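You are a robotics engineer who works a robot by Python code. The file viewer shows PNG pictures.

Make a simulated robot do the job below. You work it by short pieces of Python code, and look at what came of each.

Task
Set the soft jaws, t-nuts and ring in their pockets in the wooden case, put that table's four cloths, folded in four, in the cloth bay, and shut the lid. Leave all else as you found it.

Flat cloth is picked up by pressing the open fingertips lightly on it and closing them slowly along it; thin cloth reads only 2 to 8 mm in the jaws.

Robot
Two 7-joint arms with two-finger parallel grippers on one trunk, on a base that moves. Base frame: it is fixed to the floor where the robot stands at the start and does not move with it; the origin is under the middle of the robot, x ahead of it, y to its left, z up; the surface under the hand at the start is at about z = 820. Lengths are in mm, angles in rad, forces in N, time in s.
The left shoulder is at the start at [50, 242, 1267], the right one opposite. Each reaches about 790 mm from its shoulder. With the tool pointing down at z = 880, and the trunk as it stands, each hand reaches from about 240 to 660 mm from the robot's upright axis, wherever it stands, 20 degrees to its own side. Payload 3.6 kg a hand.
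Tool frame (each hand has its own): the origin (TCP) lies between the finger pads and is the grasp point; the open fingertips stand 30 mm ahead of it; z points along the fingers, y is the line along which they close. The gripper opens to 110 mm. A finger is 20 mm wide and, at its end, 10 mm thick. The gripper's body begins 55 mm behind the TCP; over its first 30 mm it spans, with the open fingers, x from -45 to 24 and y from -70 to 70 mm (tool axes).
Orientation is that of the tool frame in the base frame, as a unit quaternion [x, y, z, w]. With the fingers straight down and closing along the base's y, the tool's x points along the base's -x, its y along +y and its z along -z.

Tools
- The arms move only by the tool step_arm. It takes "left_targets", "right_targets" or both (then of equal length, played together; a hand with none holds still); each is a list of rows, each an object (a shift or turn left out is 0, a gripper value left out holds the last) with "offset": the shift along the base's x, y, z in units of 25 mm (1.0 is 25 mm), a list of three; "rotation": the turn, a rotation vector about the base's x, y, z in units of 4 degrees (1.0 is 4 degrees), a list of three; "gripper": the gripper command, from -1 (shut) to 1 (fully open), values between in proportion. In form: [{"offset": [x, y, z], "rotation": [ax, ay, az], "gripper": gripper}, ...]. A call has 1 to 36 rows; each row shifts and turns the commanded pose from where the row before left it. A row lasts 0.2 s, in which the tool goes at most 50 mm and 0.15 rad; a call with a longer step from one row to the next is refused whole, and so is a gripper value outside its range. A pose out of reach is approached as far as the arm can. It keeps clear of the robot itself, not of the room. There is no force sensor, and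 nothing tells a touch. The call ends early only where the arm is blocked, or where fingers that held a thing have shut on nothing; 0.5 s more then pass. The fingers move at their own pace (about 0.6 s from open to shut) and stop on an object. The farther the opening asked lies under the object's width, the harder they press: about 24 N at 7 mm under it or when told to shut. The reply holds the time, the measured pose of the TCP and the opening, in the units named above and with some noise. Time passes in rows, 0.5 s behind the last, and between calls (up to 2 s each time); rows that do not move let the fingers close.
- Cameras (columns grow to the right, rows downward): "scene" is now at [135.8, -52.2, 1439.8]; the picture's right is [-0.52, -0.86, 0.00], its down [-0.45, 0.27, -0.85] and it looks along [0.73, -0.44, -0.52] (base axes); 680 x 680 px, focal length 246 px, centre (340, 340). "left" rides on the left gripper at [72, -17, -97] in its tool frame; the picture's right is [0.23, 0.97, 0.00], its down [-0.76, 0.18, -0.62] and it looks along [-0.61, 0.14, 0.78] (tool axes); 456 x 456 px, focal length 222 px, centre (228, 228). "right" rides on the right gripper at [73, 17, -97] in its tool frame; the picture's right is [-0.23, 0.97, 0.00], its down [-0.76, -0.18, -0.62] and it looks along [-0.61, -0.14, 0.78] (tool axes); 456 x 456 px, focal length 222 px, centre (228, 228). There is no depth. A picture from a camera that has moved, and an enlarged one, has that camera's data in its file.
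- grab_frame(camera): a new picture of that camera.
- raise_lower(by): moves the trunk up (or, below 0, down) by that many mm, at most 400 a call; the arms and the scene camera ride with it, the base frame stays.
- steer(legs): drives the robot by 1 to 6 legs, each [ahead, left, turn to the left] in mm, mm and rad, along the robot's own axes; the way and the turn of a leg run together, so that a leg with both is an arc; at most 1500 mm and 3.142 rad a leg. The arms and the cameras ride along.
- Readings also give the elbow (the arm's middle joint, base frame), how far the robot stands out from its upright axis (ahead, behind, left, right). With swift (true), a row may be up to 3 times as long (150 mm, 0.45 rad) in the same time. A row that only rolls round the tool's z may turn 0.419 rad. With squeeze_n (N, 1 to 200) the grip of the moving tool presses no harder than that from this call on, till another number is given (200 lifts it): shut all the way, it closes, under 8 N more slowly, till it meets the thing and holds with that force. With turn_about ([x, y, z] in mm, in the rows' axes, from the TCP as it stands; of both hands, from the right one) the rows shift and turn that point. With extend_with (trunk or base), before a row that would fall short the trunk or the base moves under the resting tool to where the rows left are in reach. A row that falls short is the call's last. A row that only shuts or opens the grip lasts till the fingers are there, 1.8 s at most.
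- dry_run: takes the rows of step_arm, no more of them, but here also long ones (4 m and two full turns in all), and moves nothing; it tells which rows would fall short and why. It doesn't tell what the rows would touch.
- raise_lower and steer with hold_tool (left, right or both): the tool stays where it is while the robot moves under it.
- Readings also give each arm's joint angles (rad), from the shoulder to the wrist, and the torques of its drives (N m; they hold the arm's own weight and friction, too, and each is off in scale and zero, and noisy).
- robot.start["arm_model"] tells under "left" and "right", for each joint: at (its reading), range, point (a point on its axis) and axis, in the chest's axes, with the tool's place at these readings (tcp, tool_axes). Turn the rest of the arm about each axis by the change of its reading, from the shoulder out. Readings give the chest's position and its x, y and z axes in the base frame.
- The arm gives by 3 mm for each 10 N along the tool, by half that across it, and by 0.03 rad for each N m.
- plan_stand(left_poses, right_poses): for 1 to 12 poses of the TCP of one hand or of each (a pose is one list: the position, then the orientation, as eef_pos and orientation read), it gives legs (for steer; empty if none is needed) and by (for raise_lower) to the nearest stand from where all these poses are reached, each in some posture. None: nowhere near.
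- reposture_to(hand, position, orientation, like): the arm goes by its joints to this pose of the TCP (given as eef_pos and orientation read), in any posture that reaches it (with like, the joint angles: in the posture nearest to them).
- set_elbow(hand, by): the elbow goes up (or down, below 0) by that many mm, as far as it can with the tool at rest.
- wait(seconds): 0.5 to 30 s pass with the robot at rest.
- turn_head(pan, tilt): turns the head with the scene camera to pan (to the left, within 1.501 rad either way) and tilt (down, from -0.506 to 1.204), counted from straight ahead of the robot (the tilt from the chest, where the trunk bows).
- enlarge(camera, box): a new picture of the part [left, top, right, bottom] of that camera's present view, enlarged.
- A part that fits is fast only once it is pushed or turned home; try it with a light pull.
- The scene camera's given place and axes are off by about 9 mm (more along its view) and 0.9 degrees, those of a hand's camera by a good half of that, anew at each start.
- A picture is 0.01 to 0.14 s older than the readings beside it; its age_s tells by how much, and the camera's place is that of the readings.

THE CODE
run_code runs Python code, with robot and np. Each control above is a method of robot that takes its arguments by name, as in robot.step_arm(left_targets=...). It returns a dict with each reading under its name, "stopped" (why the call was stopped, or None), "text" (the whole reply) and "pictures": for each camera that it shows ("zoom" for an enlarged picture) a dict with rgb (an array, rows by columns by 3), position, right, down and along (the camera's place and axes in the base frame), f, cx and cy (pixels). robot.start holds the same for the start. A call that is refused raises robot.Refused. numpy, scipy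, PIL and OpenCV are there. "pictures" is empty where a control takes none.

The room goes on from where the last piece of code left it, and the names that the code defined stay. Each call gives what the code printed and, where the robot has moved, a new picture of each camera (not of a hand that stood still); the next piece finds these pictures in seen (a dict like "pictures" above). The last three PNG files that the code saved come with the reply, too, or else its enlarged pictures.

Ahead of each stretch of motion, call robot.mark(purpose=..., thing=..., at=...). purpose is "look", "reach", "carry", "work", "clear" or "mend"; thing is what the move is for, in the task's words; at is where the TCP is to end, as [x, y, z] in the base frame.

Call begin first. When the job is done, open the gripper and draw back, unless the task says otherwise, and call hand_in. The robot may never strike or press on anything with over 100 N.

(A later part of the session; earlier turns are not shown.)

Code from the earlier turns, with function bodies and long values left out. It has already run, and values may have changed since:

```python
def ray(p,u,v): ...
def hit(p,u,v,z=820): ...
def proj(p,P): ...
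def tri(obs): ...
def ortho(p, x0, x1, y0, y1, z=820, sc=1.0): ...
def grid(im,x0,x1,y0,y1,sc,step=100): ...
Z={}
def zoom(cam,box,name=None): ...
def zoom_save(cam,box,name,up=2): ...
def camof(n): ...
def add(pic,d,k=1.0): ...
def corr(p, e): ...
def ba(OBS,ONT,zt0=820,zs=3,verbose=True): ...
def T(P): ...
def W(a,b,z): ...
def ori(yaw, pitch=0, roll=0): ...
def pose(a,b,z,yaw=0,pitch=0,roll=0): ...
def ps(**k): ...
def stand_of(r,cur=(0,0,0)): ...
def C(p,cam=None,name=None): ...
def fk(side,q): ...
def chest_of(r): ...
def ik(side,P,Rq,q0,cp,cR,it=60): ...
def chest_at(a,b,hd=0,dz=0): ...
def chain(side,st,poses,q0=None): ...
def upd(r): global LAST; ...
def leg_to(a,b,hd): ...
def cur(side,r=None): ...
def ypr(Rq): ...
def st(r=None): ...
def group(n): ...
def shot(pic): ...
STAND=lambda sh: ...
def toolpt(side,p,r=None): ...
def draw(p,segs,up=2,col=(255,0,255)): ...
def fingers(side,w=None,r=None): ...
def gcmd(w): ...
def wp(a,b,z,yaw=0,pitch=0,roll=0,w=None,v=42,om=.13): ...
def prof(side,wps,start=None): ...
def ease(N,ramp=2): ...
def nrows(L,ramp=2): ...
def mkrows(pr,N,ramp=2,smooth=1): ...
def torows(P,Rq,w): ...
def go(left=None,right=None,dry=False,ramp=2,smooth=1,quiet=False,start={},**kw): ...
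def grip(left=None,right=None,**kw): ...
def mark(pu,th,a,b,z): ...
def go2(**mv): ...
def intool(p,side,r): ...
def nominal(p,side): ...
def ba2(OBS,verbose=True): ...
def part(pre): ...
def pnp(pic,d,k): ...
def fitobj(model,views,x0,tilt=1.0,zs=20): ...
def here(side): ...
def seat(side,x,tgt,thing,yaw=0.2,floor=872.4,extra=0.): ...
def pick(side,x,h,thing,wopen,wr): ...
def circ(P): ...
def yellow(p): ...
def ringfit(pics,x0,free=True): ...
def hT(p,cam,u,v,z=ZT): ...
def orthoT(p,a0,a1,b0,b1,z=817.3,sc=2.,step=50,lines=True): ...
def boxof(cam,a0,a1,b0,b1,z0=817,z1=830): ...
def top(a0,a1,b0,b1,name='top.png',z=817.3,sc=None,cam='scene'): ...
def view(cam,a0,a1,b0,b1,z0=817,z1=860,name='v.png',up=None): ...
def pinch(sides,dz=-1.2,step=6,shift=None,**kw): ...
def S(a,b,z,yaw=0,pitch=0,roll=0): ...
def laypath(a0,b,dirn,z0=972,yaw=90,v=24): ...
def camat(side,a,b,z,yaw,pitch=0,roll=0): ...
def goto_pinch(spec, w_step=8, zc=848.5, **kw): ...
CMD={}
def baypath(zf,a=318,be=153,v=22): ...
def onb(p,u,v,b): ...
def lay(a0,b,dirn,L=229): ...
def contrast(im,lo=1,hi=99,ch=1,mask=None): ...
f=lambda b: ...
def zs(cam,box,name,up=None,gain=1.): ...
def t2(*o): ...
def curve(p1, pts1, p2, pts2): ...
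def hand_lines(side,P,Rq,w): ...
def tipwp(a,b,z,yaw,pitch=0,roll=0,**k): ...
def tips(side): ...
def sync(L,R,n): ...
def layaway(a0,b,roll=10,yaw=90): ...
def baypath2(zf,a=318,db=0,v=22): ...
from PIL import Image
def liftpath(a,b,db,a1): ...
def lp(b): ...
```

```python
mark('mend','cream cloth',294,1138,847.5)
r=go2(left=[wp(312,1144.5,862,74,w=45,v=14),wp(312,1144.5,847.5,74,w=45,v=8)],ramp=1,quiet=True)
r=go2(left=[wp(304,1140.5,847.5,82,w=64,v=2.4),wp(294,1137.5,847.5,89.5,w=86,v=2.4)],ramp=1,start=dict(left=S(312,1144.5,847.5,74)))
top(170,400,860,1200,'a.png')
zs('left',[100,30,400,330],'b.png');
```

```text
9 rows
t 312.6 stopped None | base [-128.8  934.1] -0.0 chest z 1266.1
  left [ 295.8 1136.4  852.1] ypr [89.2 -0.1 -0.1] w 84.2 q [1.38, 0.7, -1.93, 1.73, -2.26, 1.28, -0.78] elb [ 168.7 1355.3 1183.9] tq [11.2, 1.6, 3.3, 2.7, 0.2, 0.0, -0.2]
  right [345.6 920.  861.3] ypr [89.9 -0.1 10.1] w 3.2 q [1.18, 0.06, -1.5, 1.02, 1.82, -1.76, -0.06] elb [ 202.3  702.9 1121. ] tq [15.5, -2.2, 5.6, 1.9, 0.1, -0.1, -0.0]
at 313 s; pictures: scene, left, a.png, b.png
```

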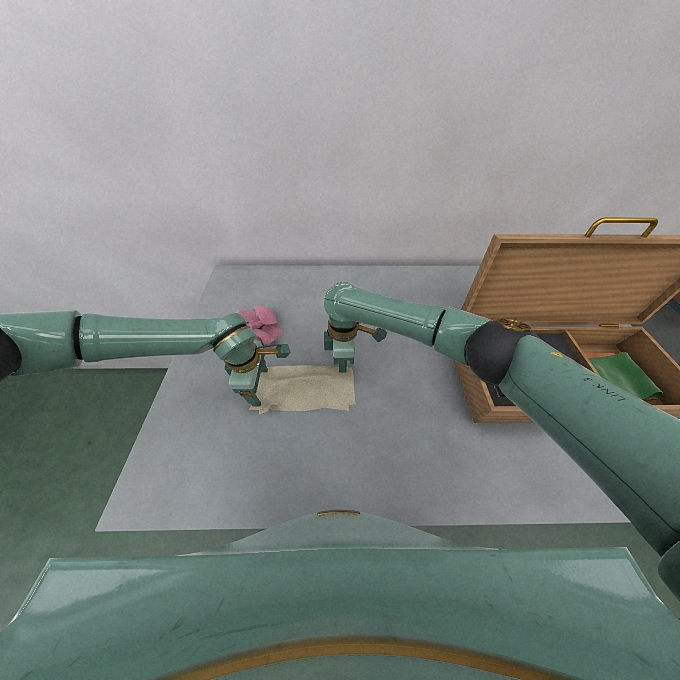

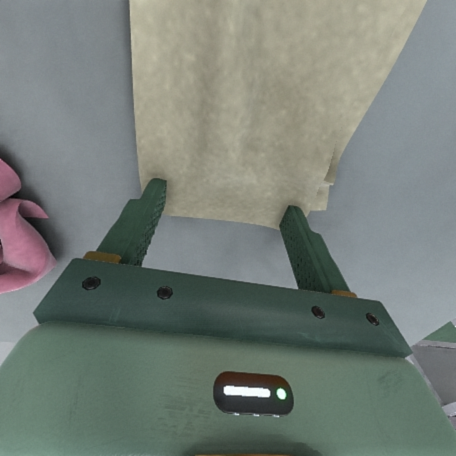

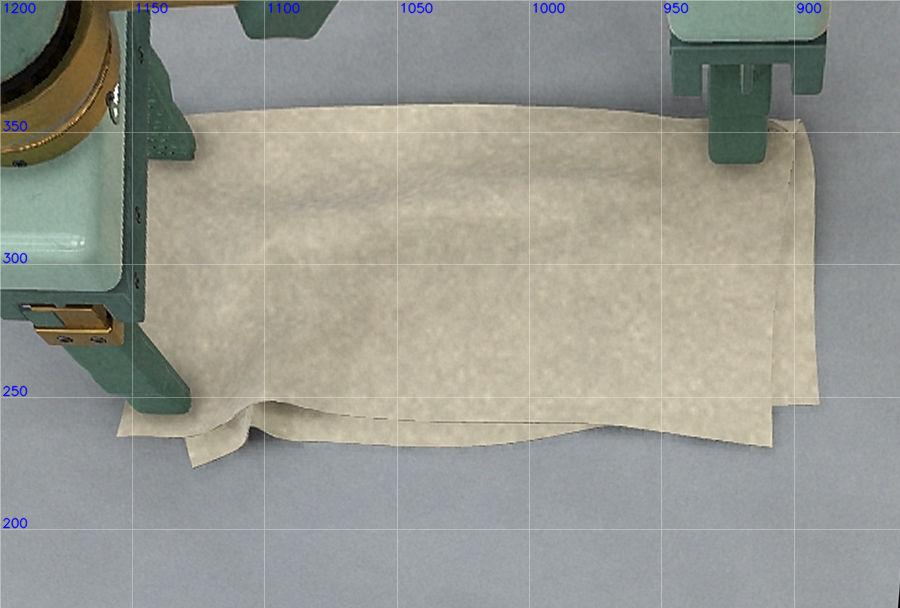

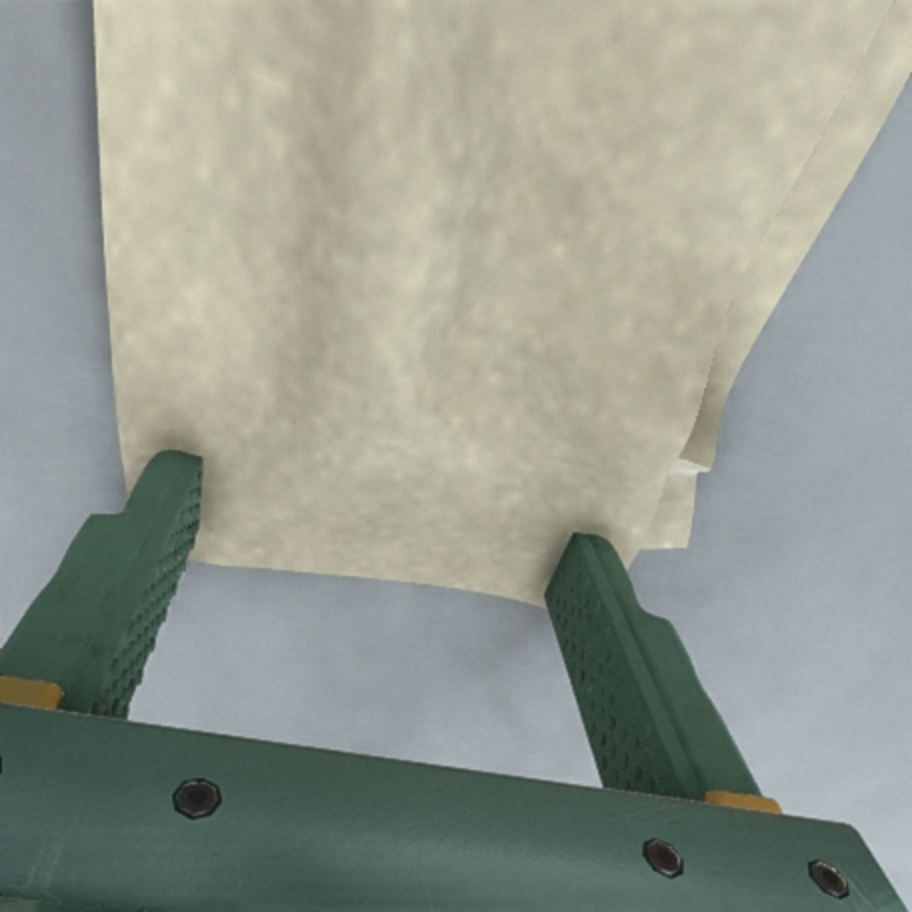

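```python
mark('mend','cream cloth',270,1150,905)
r=go2(left=[wp(295,1137,868,89.5,w=84,v=14),wp(262,1160,905,90,w=50,v=22)],start=dict(left=S(295,1137,850,89.5)))
top(170,400,860,1200,'a.png')
zs('left',[100,30,400,330],'b.png');
```

```text
6 rows
t 314.1 stopped None | base [-128.8  934.1] -0.0 chest z 1266.3
  left [ 260.9 1160.5  902.7] ypr [90.1 -0.  -0.3] w 49.8 q [1.48, 0.86, -1.95, 1.99, -2.3, 1.37, -0.74] elb [ 143.  1395.5 1216. ] tq [15.1, 0.4, 7.0, 2.5, 0.1, -0.0, -0.3]
  right [345.8 920.4 861.1] ypr [89.9 -0.1 10.1] w 3.0 q [1.18, 0.06, -1.5, 1.02, 1.82, -1.76, -0.06] elb [ 202.3  702.9 1121. ] tq [15.6, -2.6, 5.6, 2.2, 0.1, 0.0, 0.0]
at 314 s; pictures: scene, left, a.png, b.png
```

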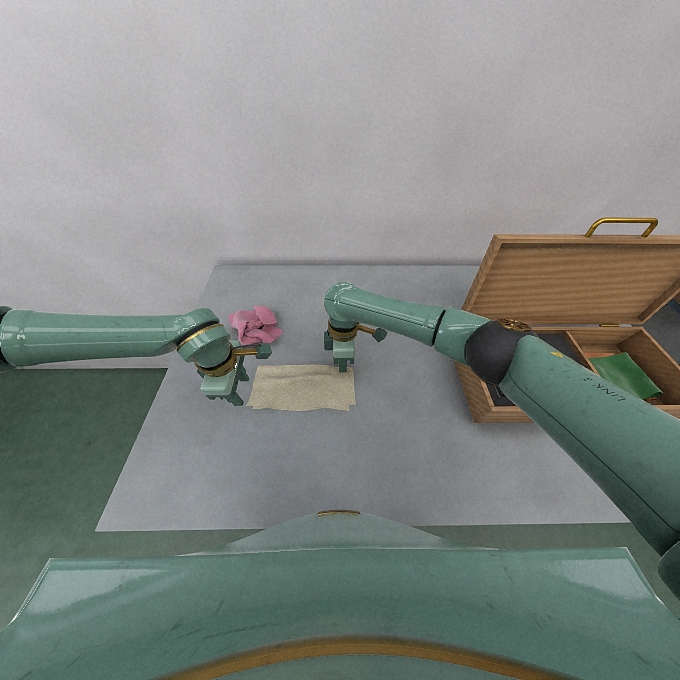

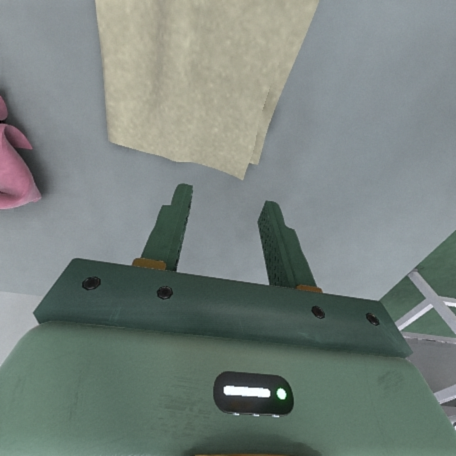

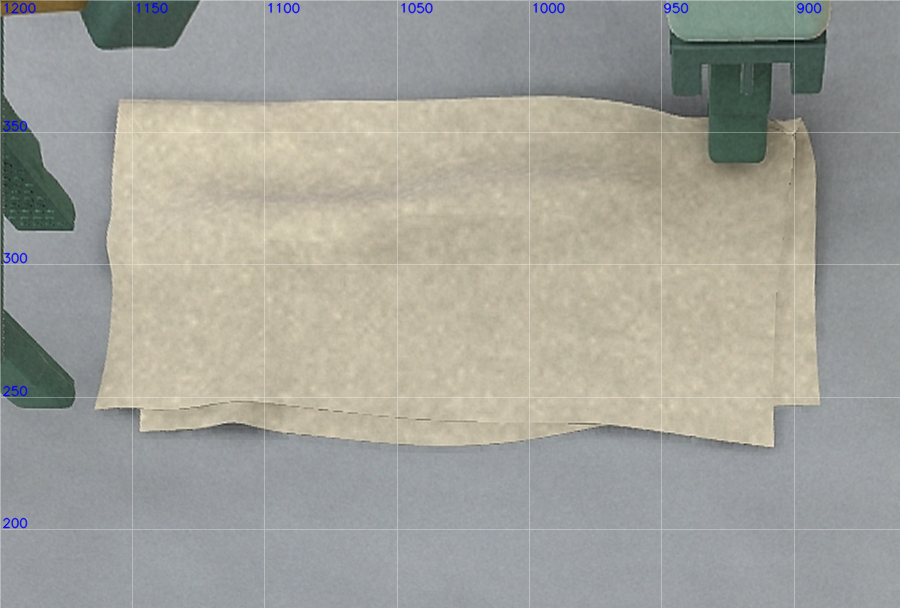

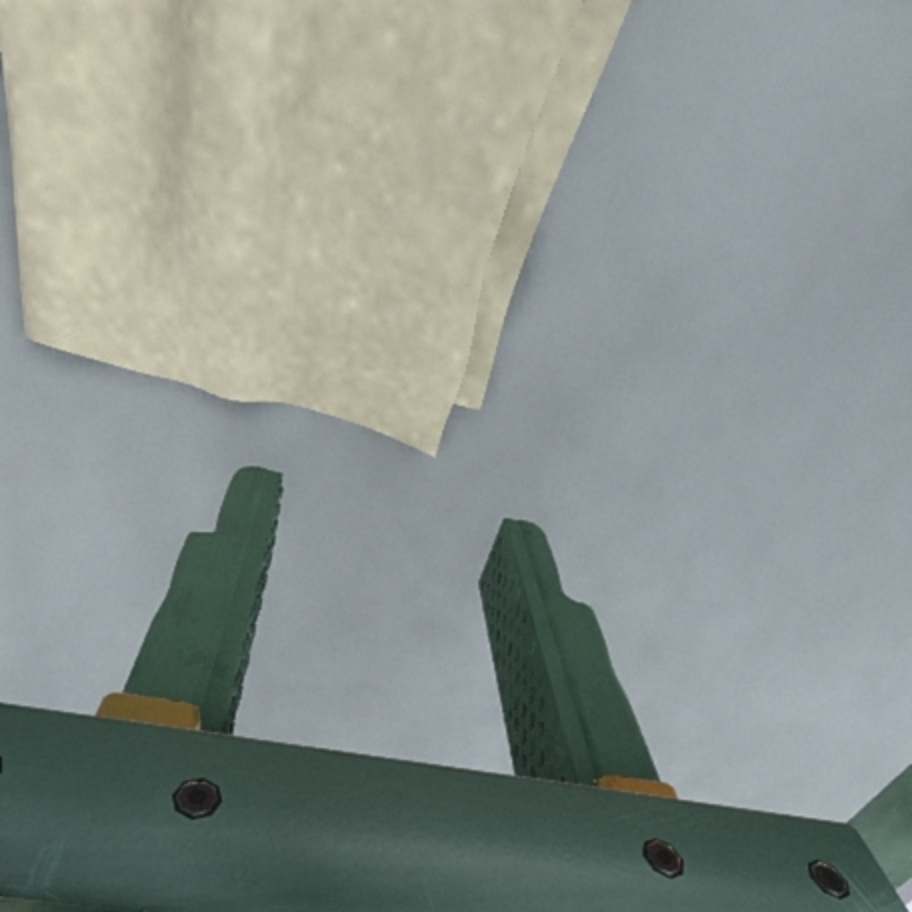

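```python
p9,p10=Z['pink9'],Z['pink10']
pts={'right':((1185,718),(461,114)),'flap':((825,613),(456,440)),'near':((665,1035),(796,552)),'farleft':((167,430),(320,838)),'flapfoldR':((1093,600),(345,187)),'flapfar':((650,248),(68,563))}
for k,(u,v) in pts.items(): print(k,t2((p9,*u),(p10,*v)))
```

```text
right (array([ 483.1, 1103. ,  821.3]), array([0.6, 0.6]))
flap (array([ 472.1, 1149.2,  861.7]), array([0.4, 0.4]))
near (array([ 422.4, 1175.2,  820.1]), array([0.4, 0.4]))
farleft (array([ 544.5, 1280.8,  822.8]), array([0.2, 0.2]))
flapfoldR (array([ 503.3, 1119.3,  826.9]), array([0.4, 0.4]))
flapfar (array([ 548.6, 1190.1,  862.4]), array([0.4, 0.4]))
at 314 s; pictures: none, as the robot has not moved
```

```python
mark('reach','cream cloth',298,1027,875)
grip(right=26)
r=go2(right=[wp(346,920,885,90,0,5,w=28,v=18),wp(335,950,915,68,w=44,v=30),wp(305,1015,900,12,w=84,v=30),wp(298,1027,874,0,w=84,v=18)],
      left=[wp(300,1270,960,90,w=36,v=22)])
p=robot.grab_frame(camera='right')['pictures']['right']
Image.fromarray(orthoT(C(p,'right'),200,400,860,1200,821,3)).save('b.png')
top(170,400,860,1200,'a.png')
```

```text
grip 49.8 26.0 None
16 rows
t 318.9 stopped None | base [-128.8  934.1] -0.0 chest z 1266.3
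  left [ 300.6 1270.7  959.8] ypr [89.8 -0.2 -0. ] w 37.8 q [1.65, 1.1, -1.93, 1.87, -2.1, 1.44, -1.2] elb [  90.7 1442.9 1253. ] tq [15.1, -0.1, 8.0, 1.7, 0.1, -0.1, -0.2]
  right [ 298.4 1026.8  873.9] ypr [ 0.1 -0.4  0.2] w 84.8 q [1.23, -0.13, -1.67, 1.12, 1.69, -1.62, 1.79] elb [ 200.7  762.9 1134.9] tq [14.6, -4.2, 6.5, 1.7, 0.0, 0.0, -0.0]
at 319 s; pictures: scene, right, left, b.png, a.png
```

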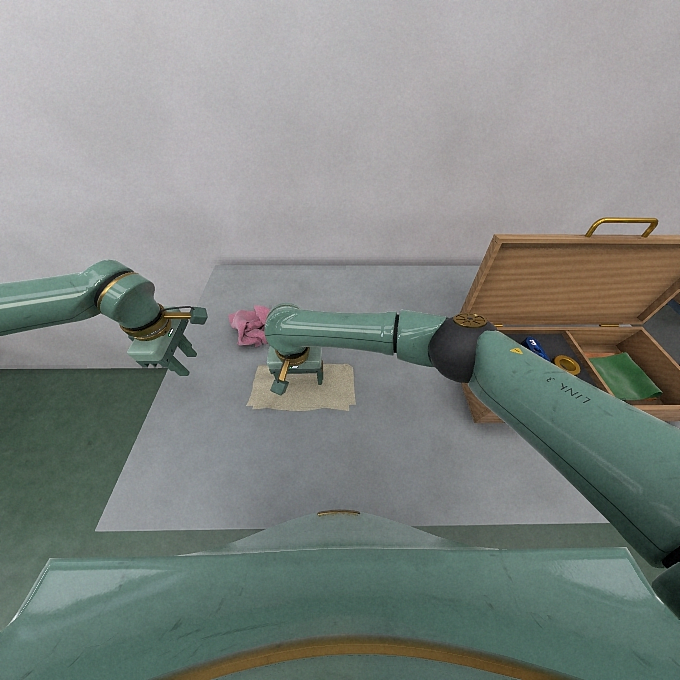

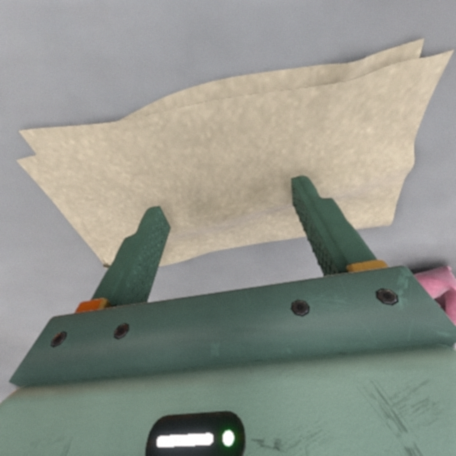

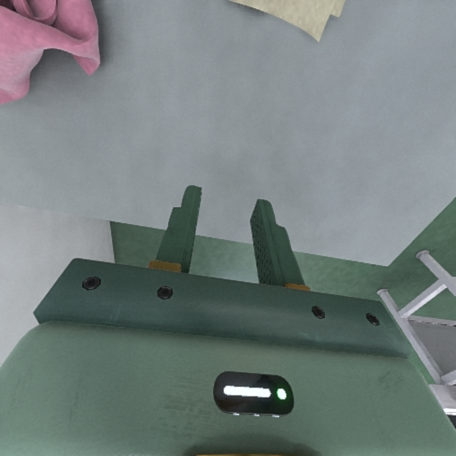

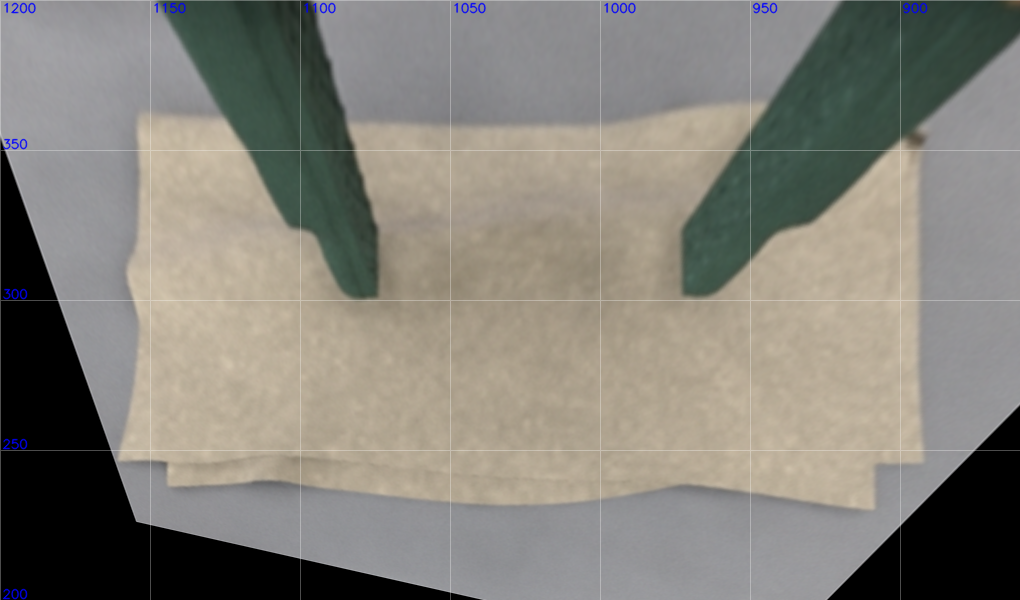

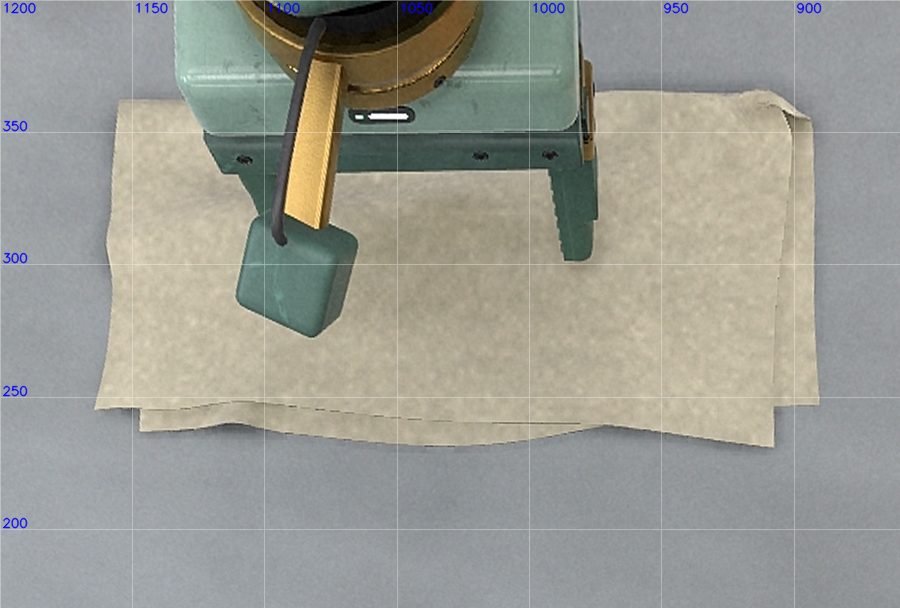

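```python
mark('work','cream cloth',298,1025,846.5)
r=goto_pinch(dict(right=(298,1025,0)),w_step=8,zc=846.5)
p=robot.grab_frame(camera='right')['pictures']['right']
Image.fromarray(orthoT(C(p,'right'),200,400,860,1200,821,3)).save('b.png')
top(170,400,860,1200,'a.png')
```

```text
t 322.1 stopped None | base [-128.8  934.1] -0.0 chest z 1266.3
  left [ 300.4 1270.6  960.6] ypr [89.8 -0.1 -0.1] w 37.8 q [1.65, 1.1, -1.93, 1.87, -2.1, 1.44, -1.2] elb [  90.7 1442.9 1253. ] tq [15.2, 0.2, 8.0, 1.6, 0.1, -0.1, -0.2]
  right [ 297.9 1025.   850.7] ypr [-0.2  0.6  0. ] w 10.0 q [1.18, -0.15, -1.68, 1.07, 1.62, -1.57, 1.76] elb [ 193.2  767.4 1123. ] tq [9.8, -2.7, 2.8, 1.4, 0.2, 0.3, 0.0]
at 322 s; pictures: scene, right, b.png, a.png
```

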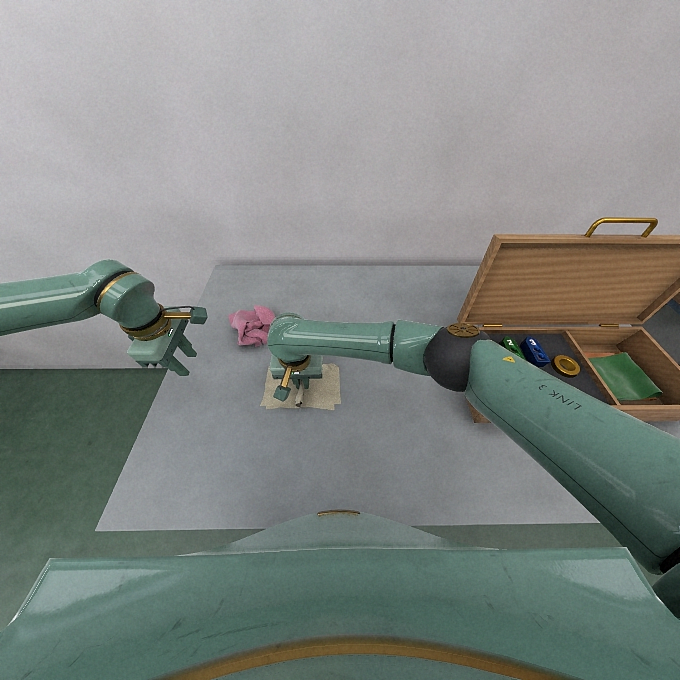

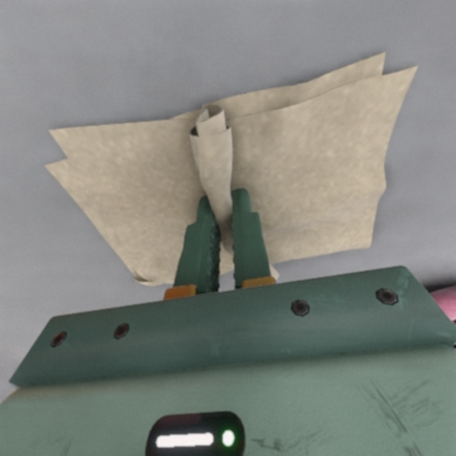

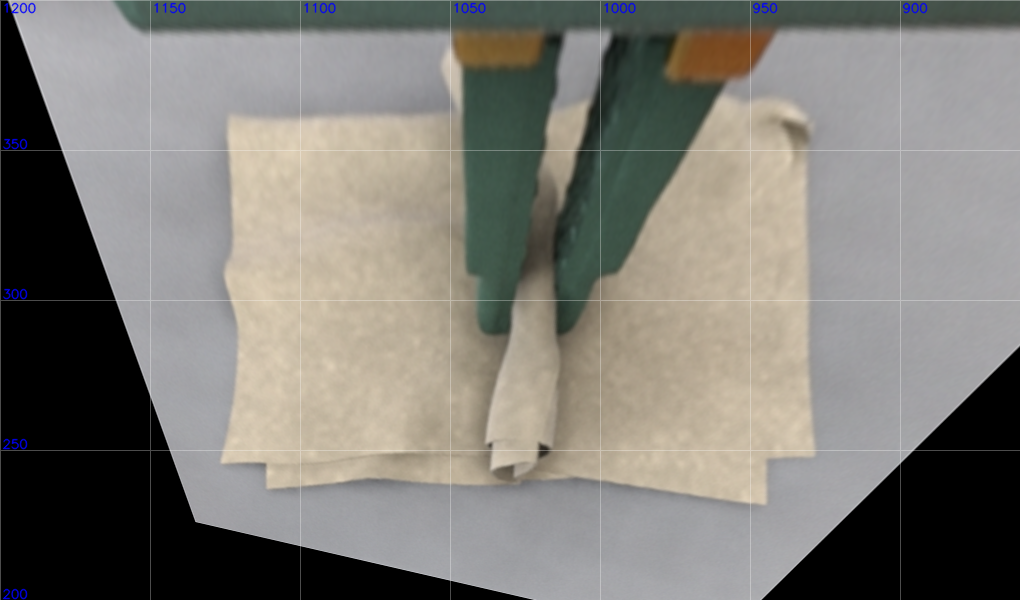

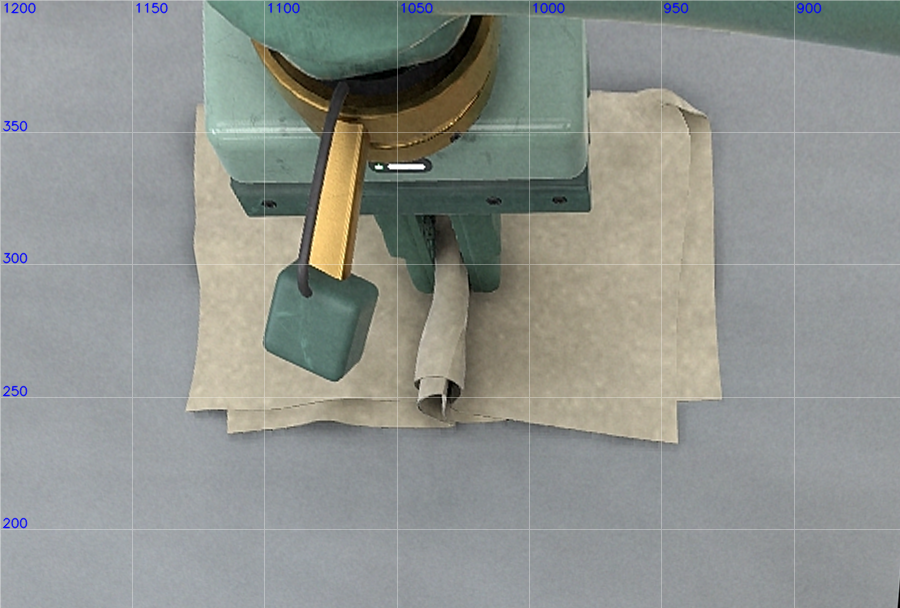

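```python
mark('work','cream cloth',300,1015,1035)
r=go2(right=[wp(298,1025,890,0,v=16),wp(298,1025,980,0,v=22),wp(300,1015,1035,0,v=24)],start=CMD)
view('scene',220,380,940,1100,880,1030,'a.png',up=2)
zs('right',[130,40,350,260],'b.png');
```

```text
11 rows
t 324.8 stopped None | base [-128.8  934.1] -0.0 chest z 1266.1
  left [ 300.9 1270.7  960.2] ypr [89.8 -0.2 -0. ] w 37.8 q [1.65, 1.1, -1.93, 1.87, -2.1, 1.44, -1.2] elb [  90.7 1442.9 1253. ] tq [15.2, 0.5, 8.1, 1.5, 0.0, -0.1, -0.3]
  right [ 300.5 1014.7 1035.4] ypr [-0.2  0.4  0.1] w 3.0 q [1.55, -0.03, -1.57, 1.41, 2.06, -1.89, 2.05] elb [ 233.3  732.3 1233. ] tq [14.8, -1.7, 7.5, 0.3, 0.0, 0.0, -0.0]
at 325 s; pictures: scene, right, a.png, b.png
```

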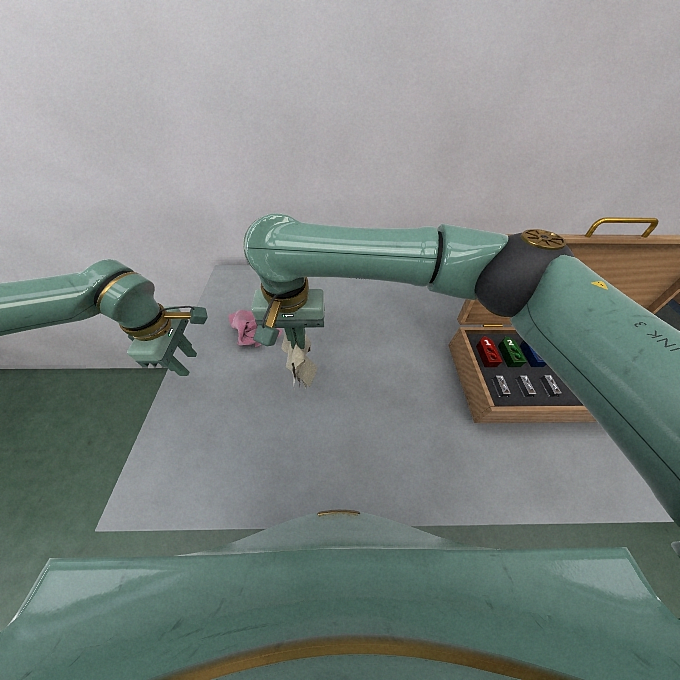

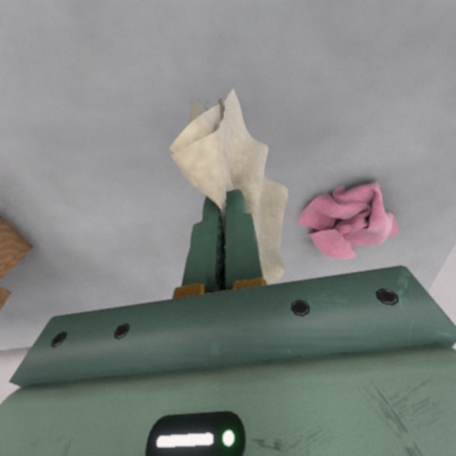

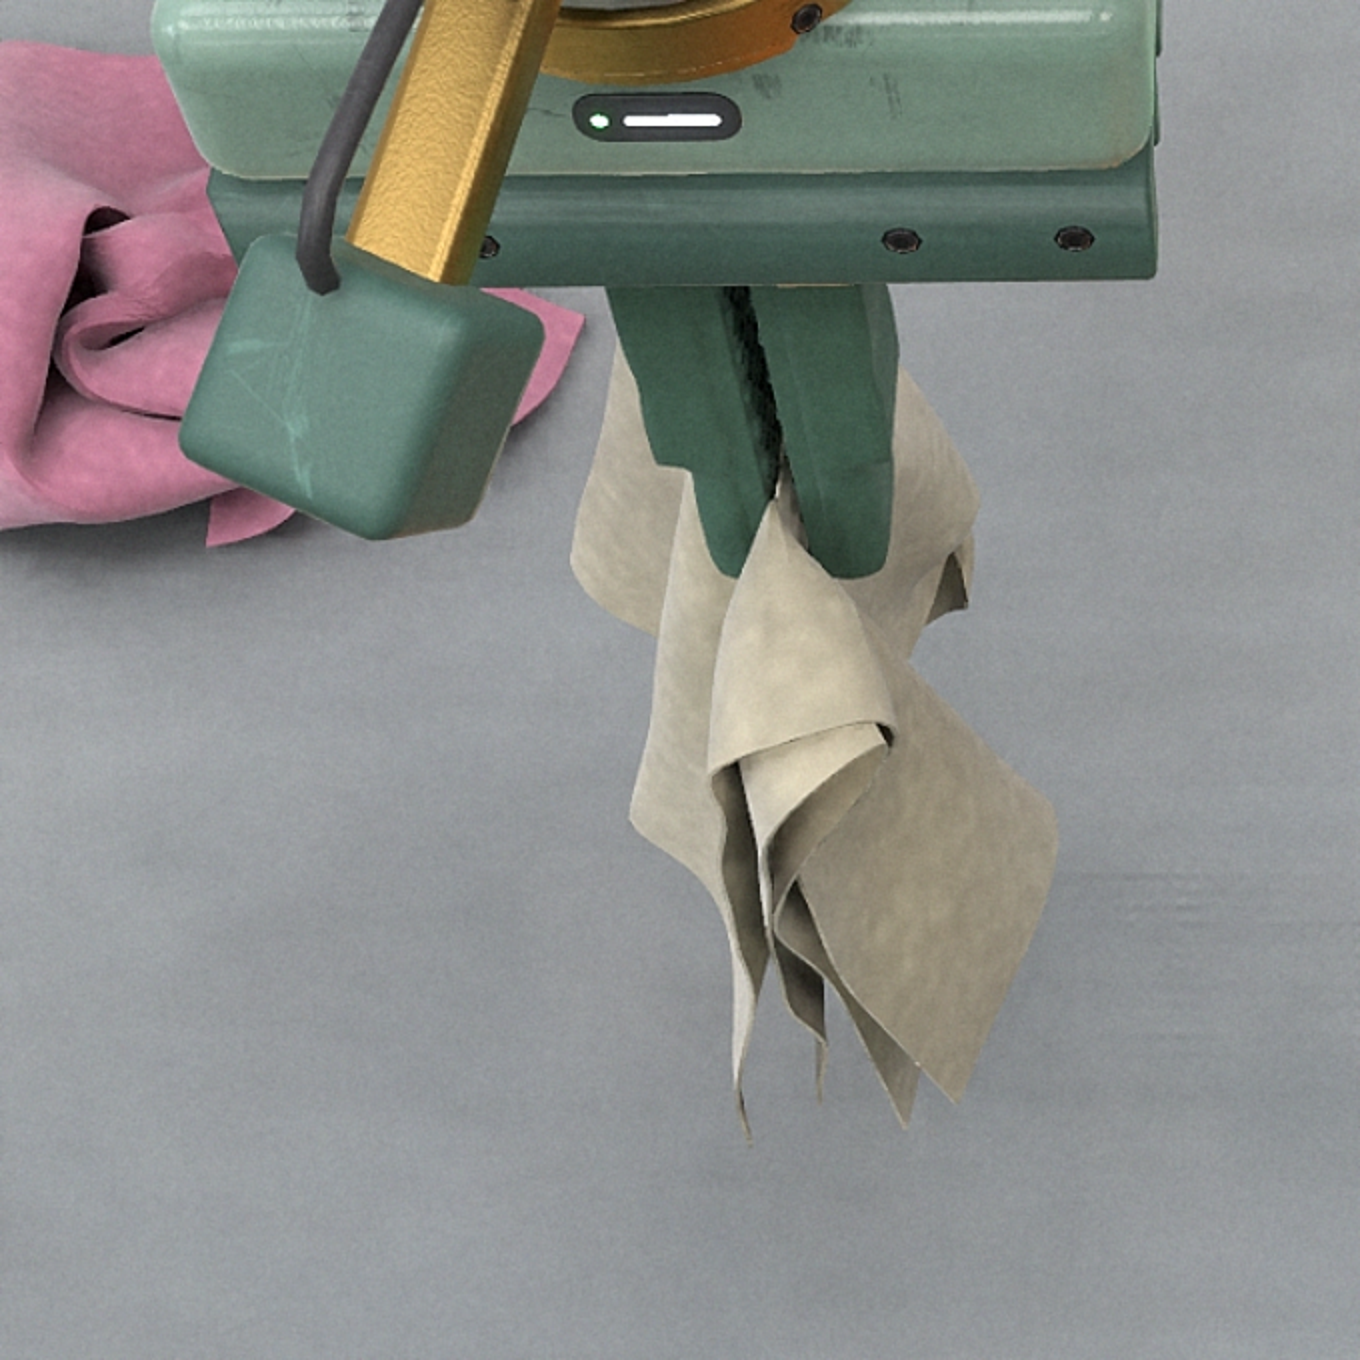

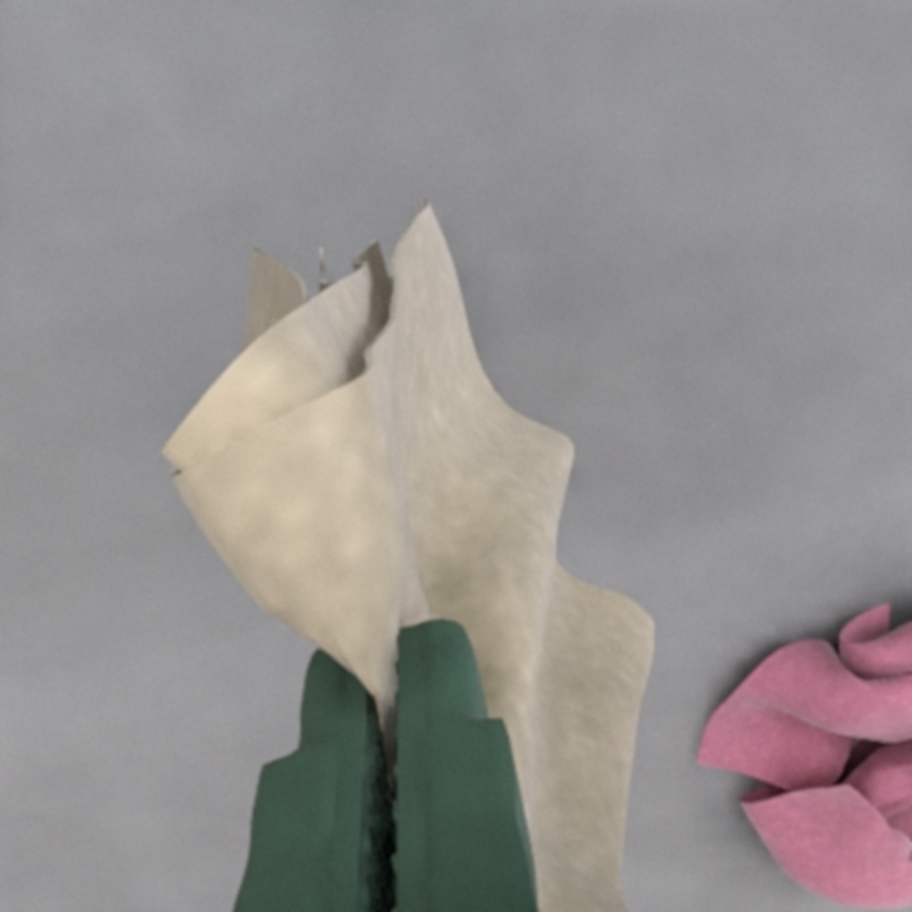

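```python
mark('carry','cream cloth',318,183,895)
r=upd(robot.steer(legs=[leg_to(-124,838,0)]));st()
r=go2(right=[wp(314,760,1070,0,v=36),wp(318,600,1082,0,v=38)]+baypath2(26,a=318,db=28))
if r is not None:
    p=robot.grab_frame(camera='right')['pictures']['right']
    Image.fromarray(orthoT(C(p,'right'),200,420,100,330,855,4)).save('a.png')
    zs('scene',[530,320,640,430],'c.png')
```

```text
t 326.6 stopped None | base [-122.  837.] -0.0 chest z 1266.0
  left [ 305.9 1175.4  960. ] ypr [89.8  0.1 -0.1] w 37.8 q [1.65, 1.1, -1.93, 1.87, -2.11, 1.45, -1.19] elb [  96.3 1346.5 1253.1] tq [14.8, 0.5, 8.0, 1.3, 0.1, -0.1, -0.3]
  right [ 305.4  919.6 1034.9] ypr [-0.2  0.4  0.1] w 3.0 q [1.55, -0.03, -1.57, 1.41, 2.06, -1.89, 2.05] elb [ 238.8  637.  1231.9] tq [15.4, -1.6, 7.7, 0.4, 0.0, -0.0, 0.0]
28 rows
t 333.3 stopped None | base [-122.1  837.2] -0.1 chest z 1266.3
  left [ 305.9 1174.6  960.4] ypr [89.8  0.3 -0. ] w 37.8 q [1.65, 1.1, -1.93, 1.87, -2.11, 1.45, -1.19] elb [  96.3 1346.5 1253.1] tq [15.1, 0.1, 7.9, 1.4, 0.1, -0.1, -0.3]
  right [317.6 180.9 895. ] ypr [ 0.1 -0.2  0.3] w 3.0 q [1.13, 0.98, -1.25, 0.46, 2.0, -1.5, -0.14] elb [ 103.1  354.  1174.1] tq [12.2, 7.2, 3.2, -0.1, -0.1, 0.1, 0.0]
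at 333 s; pictures: scene, right, left, a.png, c.png
```

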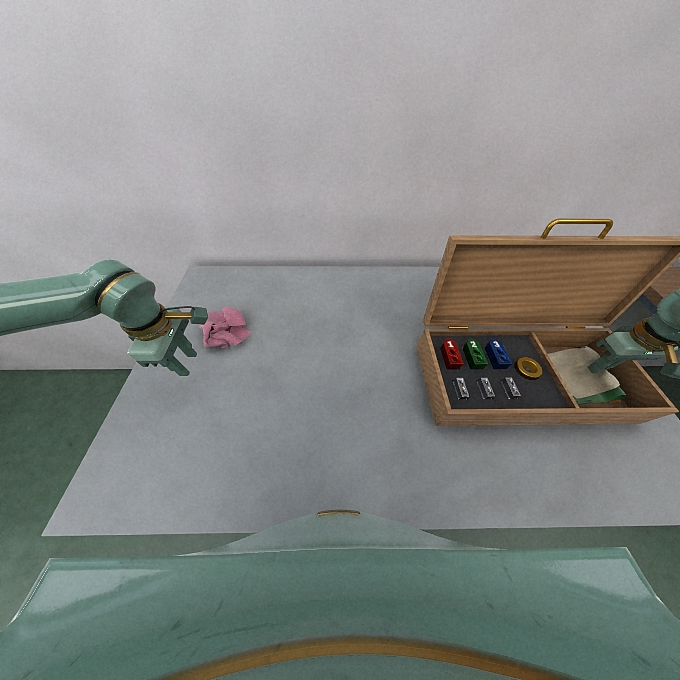

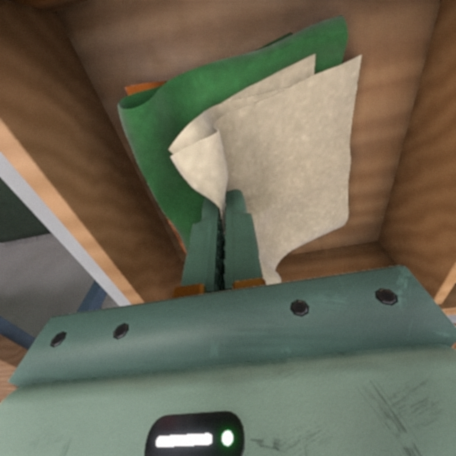

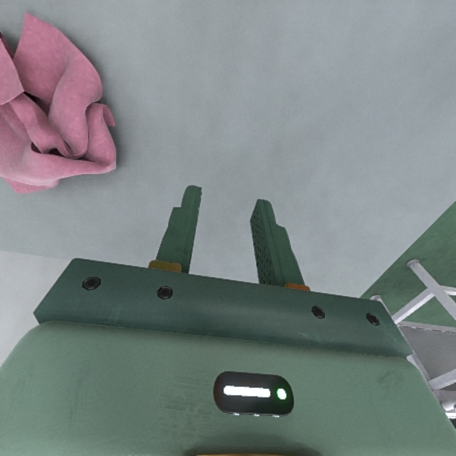

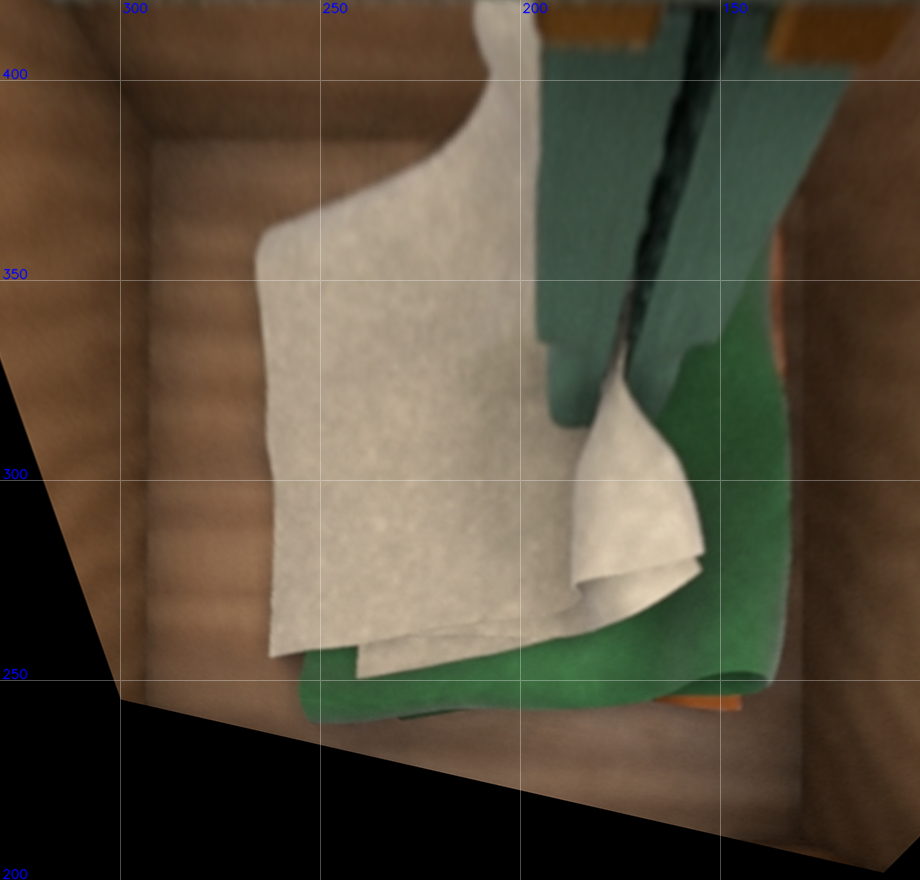

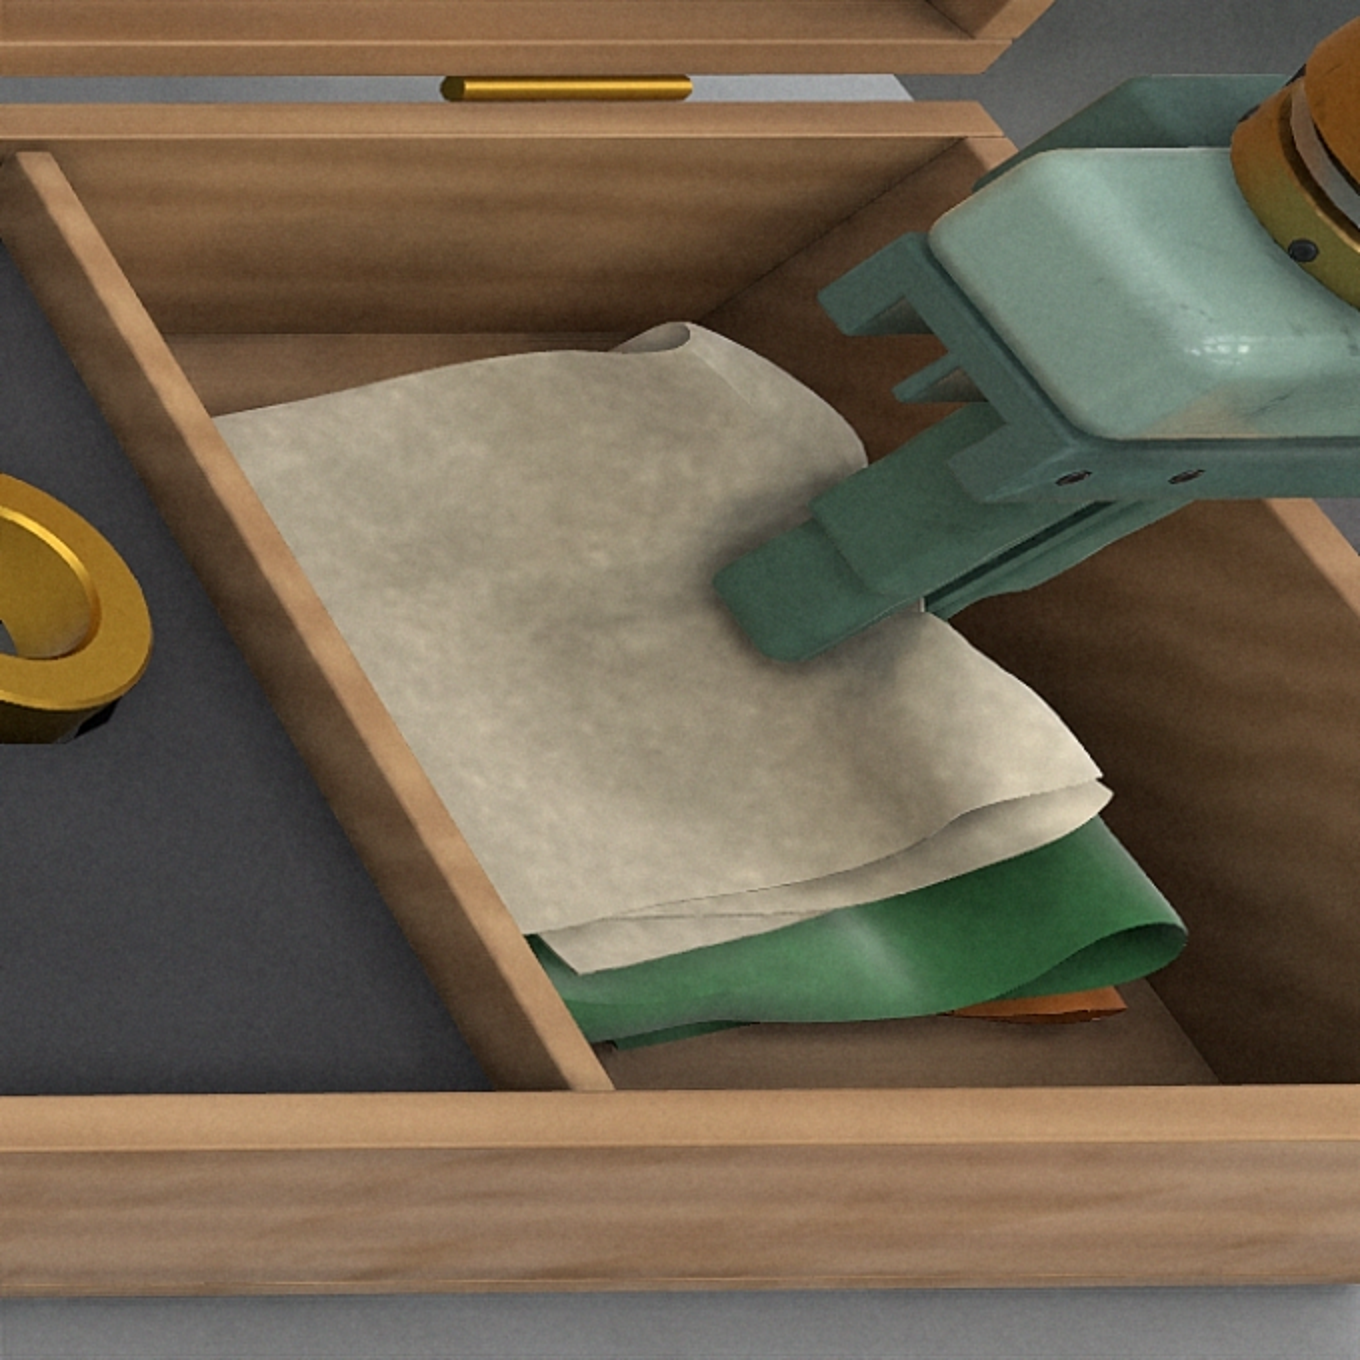

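```python
mark('clear','cream cloth',316,192,972)
grip(right=30)
r=go2(right=[wp(318,181,935,0,v=18),wp(316,192,972,0,v=28)])
p=robot.grab_frame(camera='right')['pictures']['right']
Image.fromarray(orthoT(C(p,'right'),200,420,100,330,855,4)).save('a.png')
zs('scene',[530,320,640,430],'c.png');
```

```text
grip 37.8 30.0 None
6 rows
t 335.8 stopped None | base [-122.   837.2] -0.1 chest z 1266.3
  left [ 305.8 1174.5  960.4] ypr [89.8  0.3 -0. ] w 37.8 q [1.65, 1.1, -1.93, 1.87, -2.11, 1.45, -1.19] elb [  96.3 1346.5 1253.1] tq [15.3, 0.5, 8.0, 1.9, 0.1, -0.1, -0.2]
  right [315.2 192.2 972. ] ypr [-0.1  0.  -0.2] w 30.0 q [1.21, 1.2, -1.24, 0.87, 2.01, -1.68, 0.16] elb [  57.9  317.2 1212.9] tq [10.5, 5.5, 6.0, -0.0, 0.1, -0.1, -0.0]
at 336 s; pictures: scene, right, a.png, c.png
```

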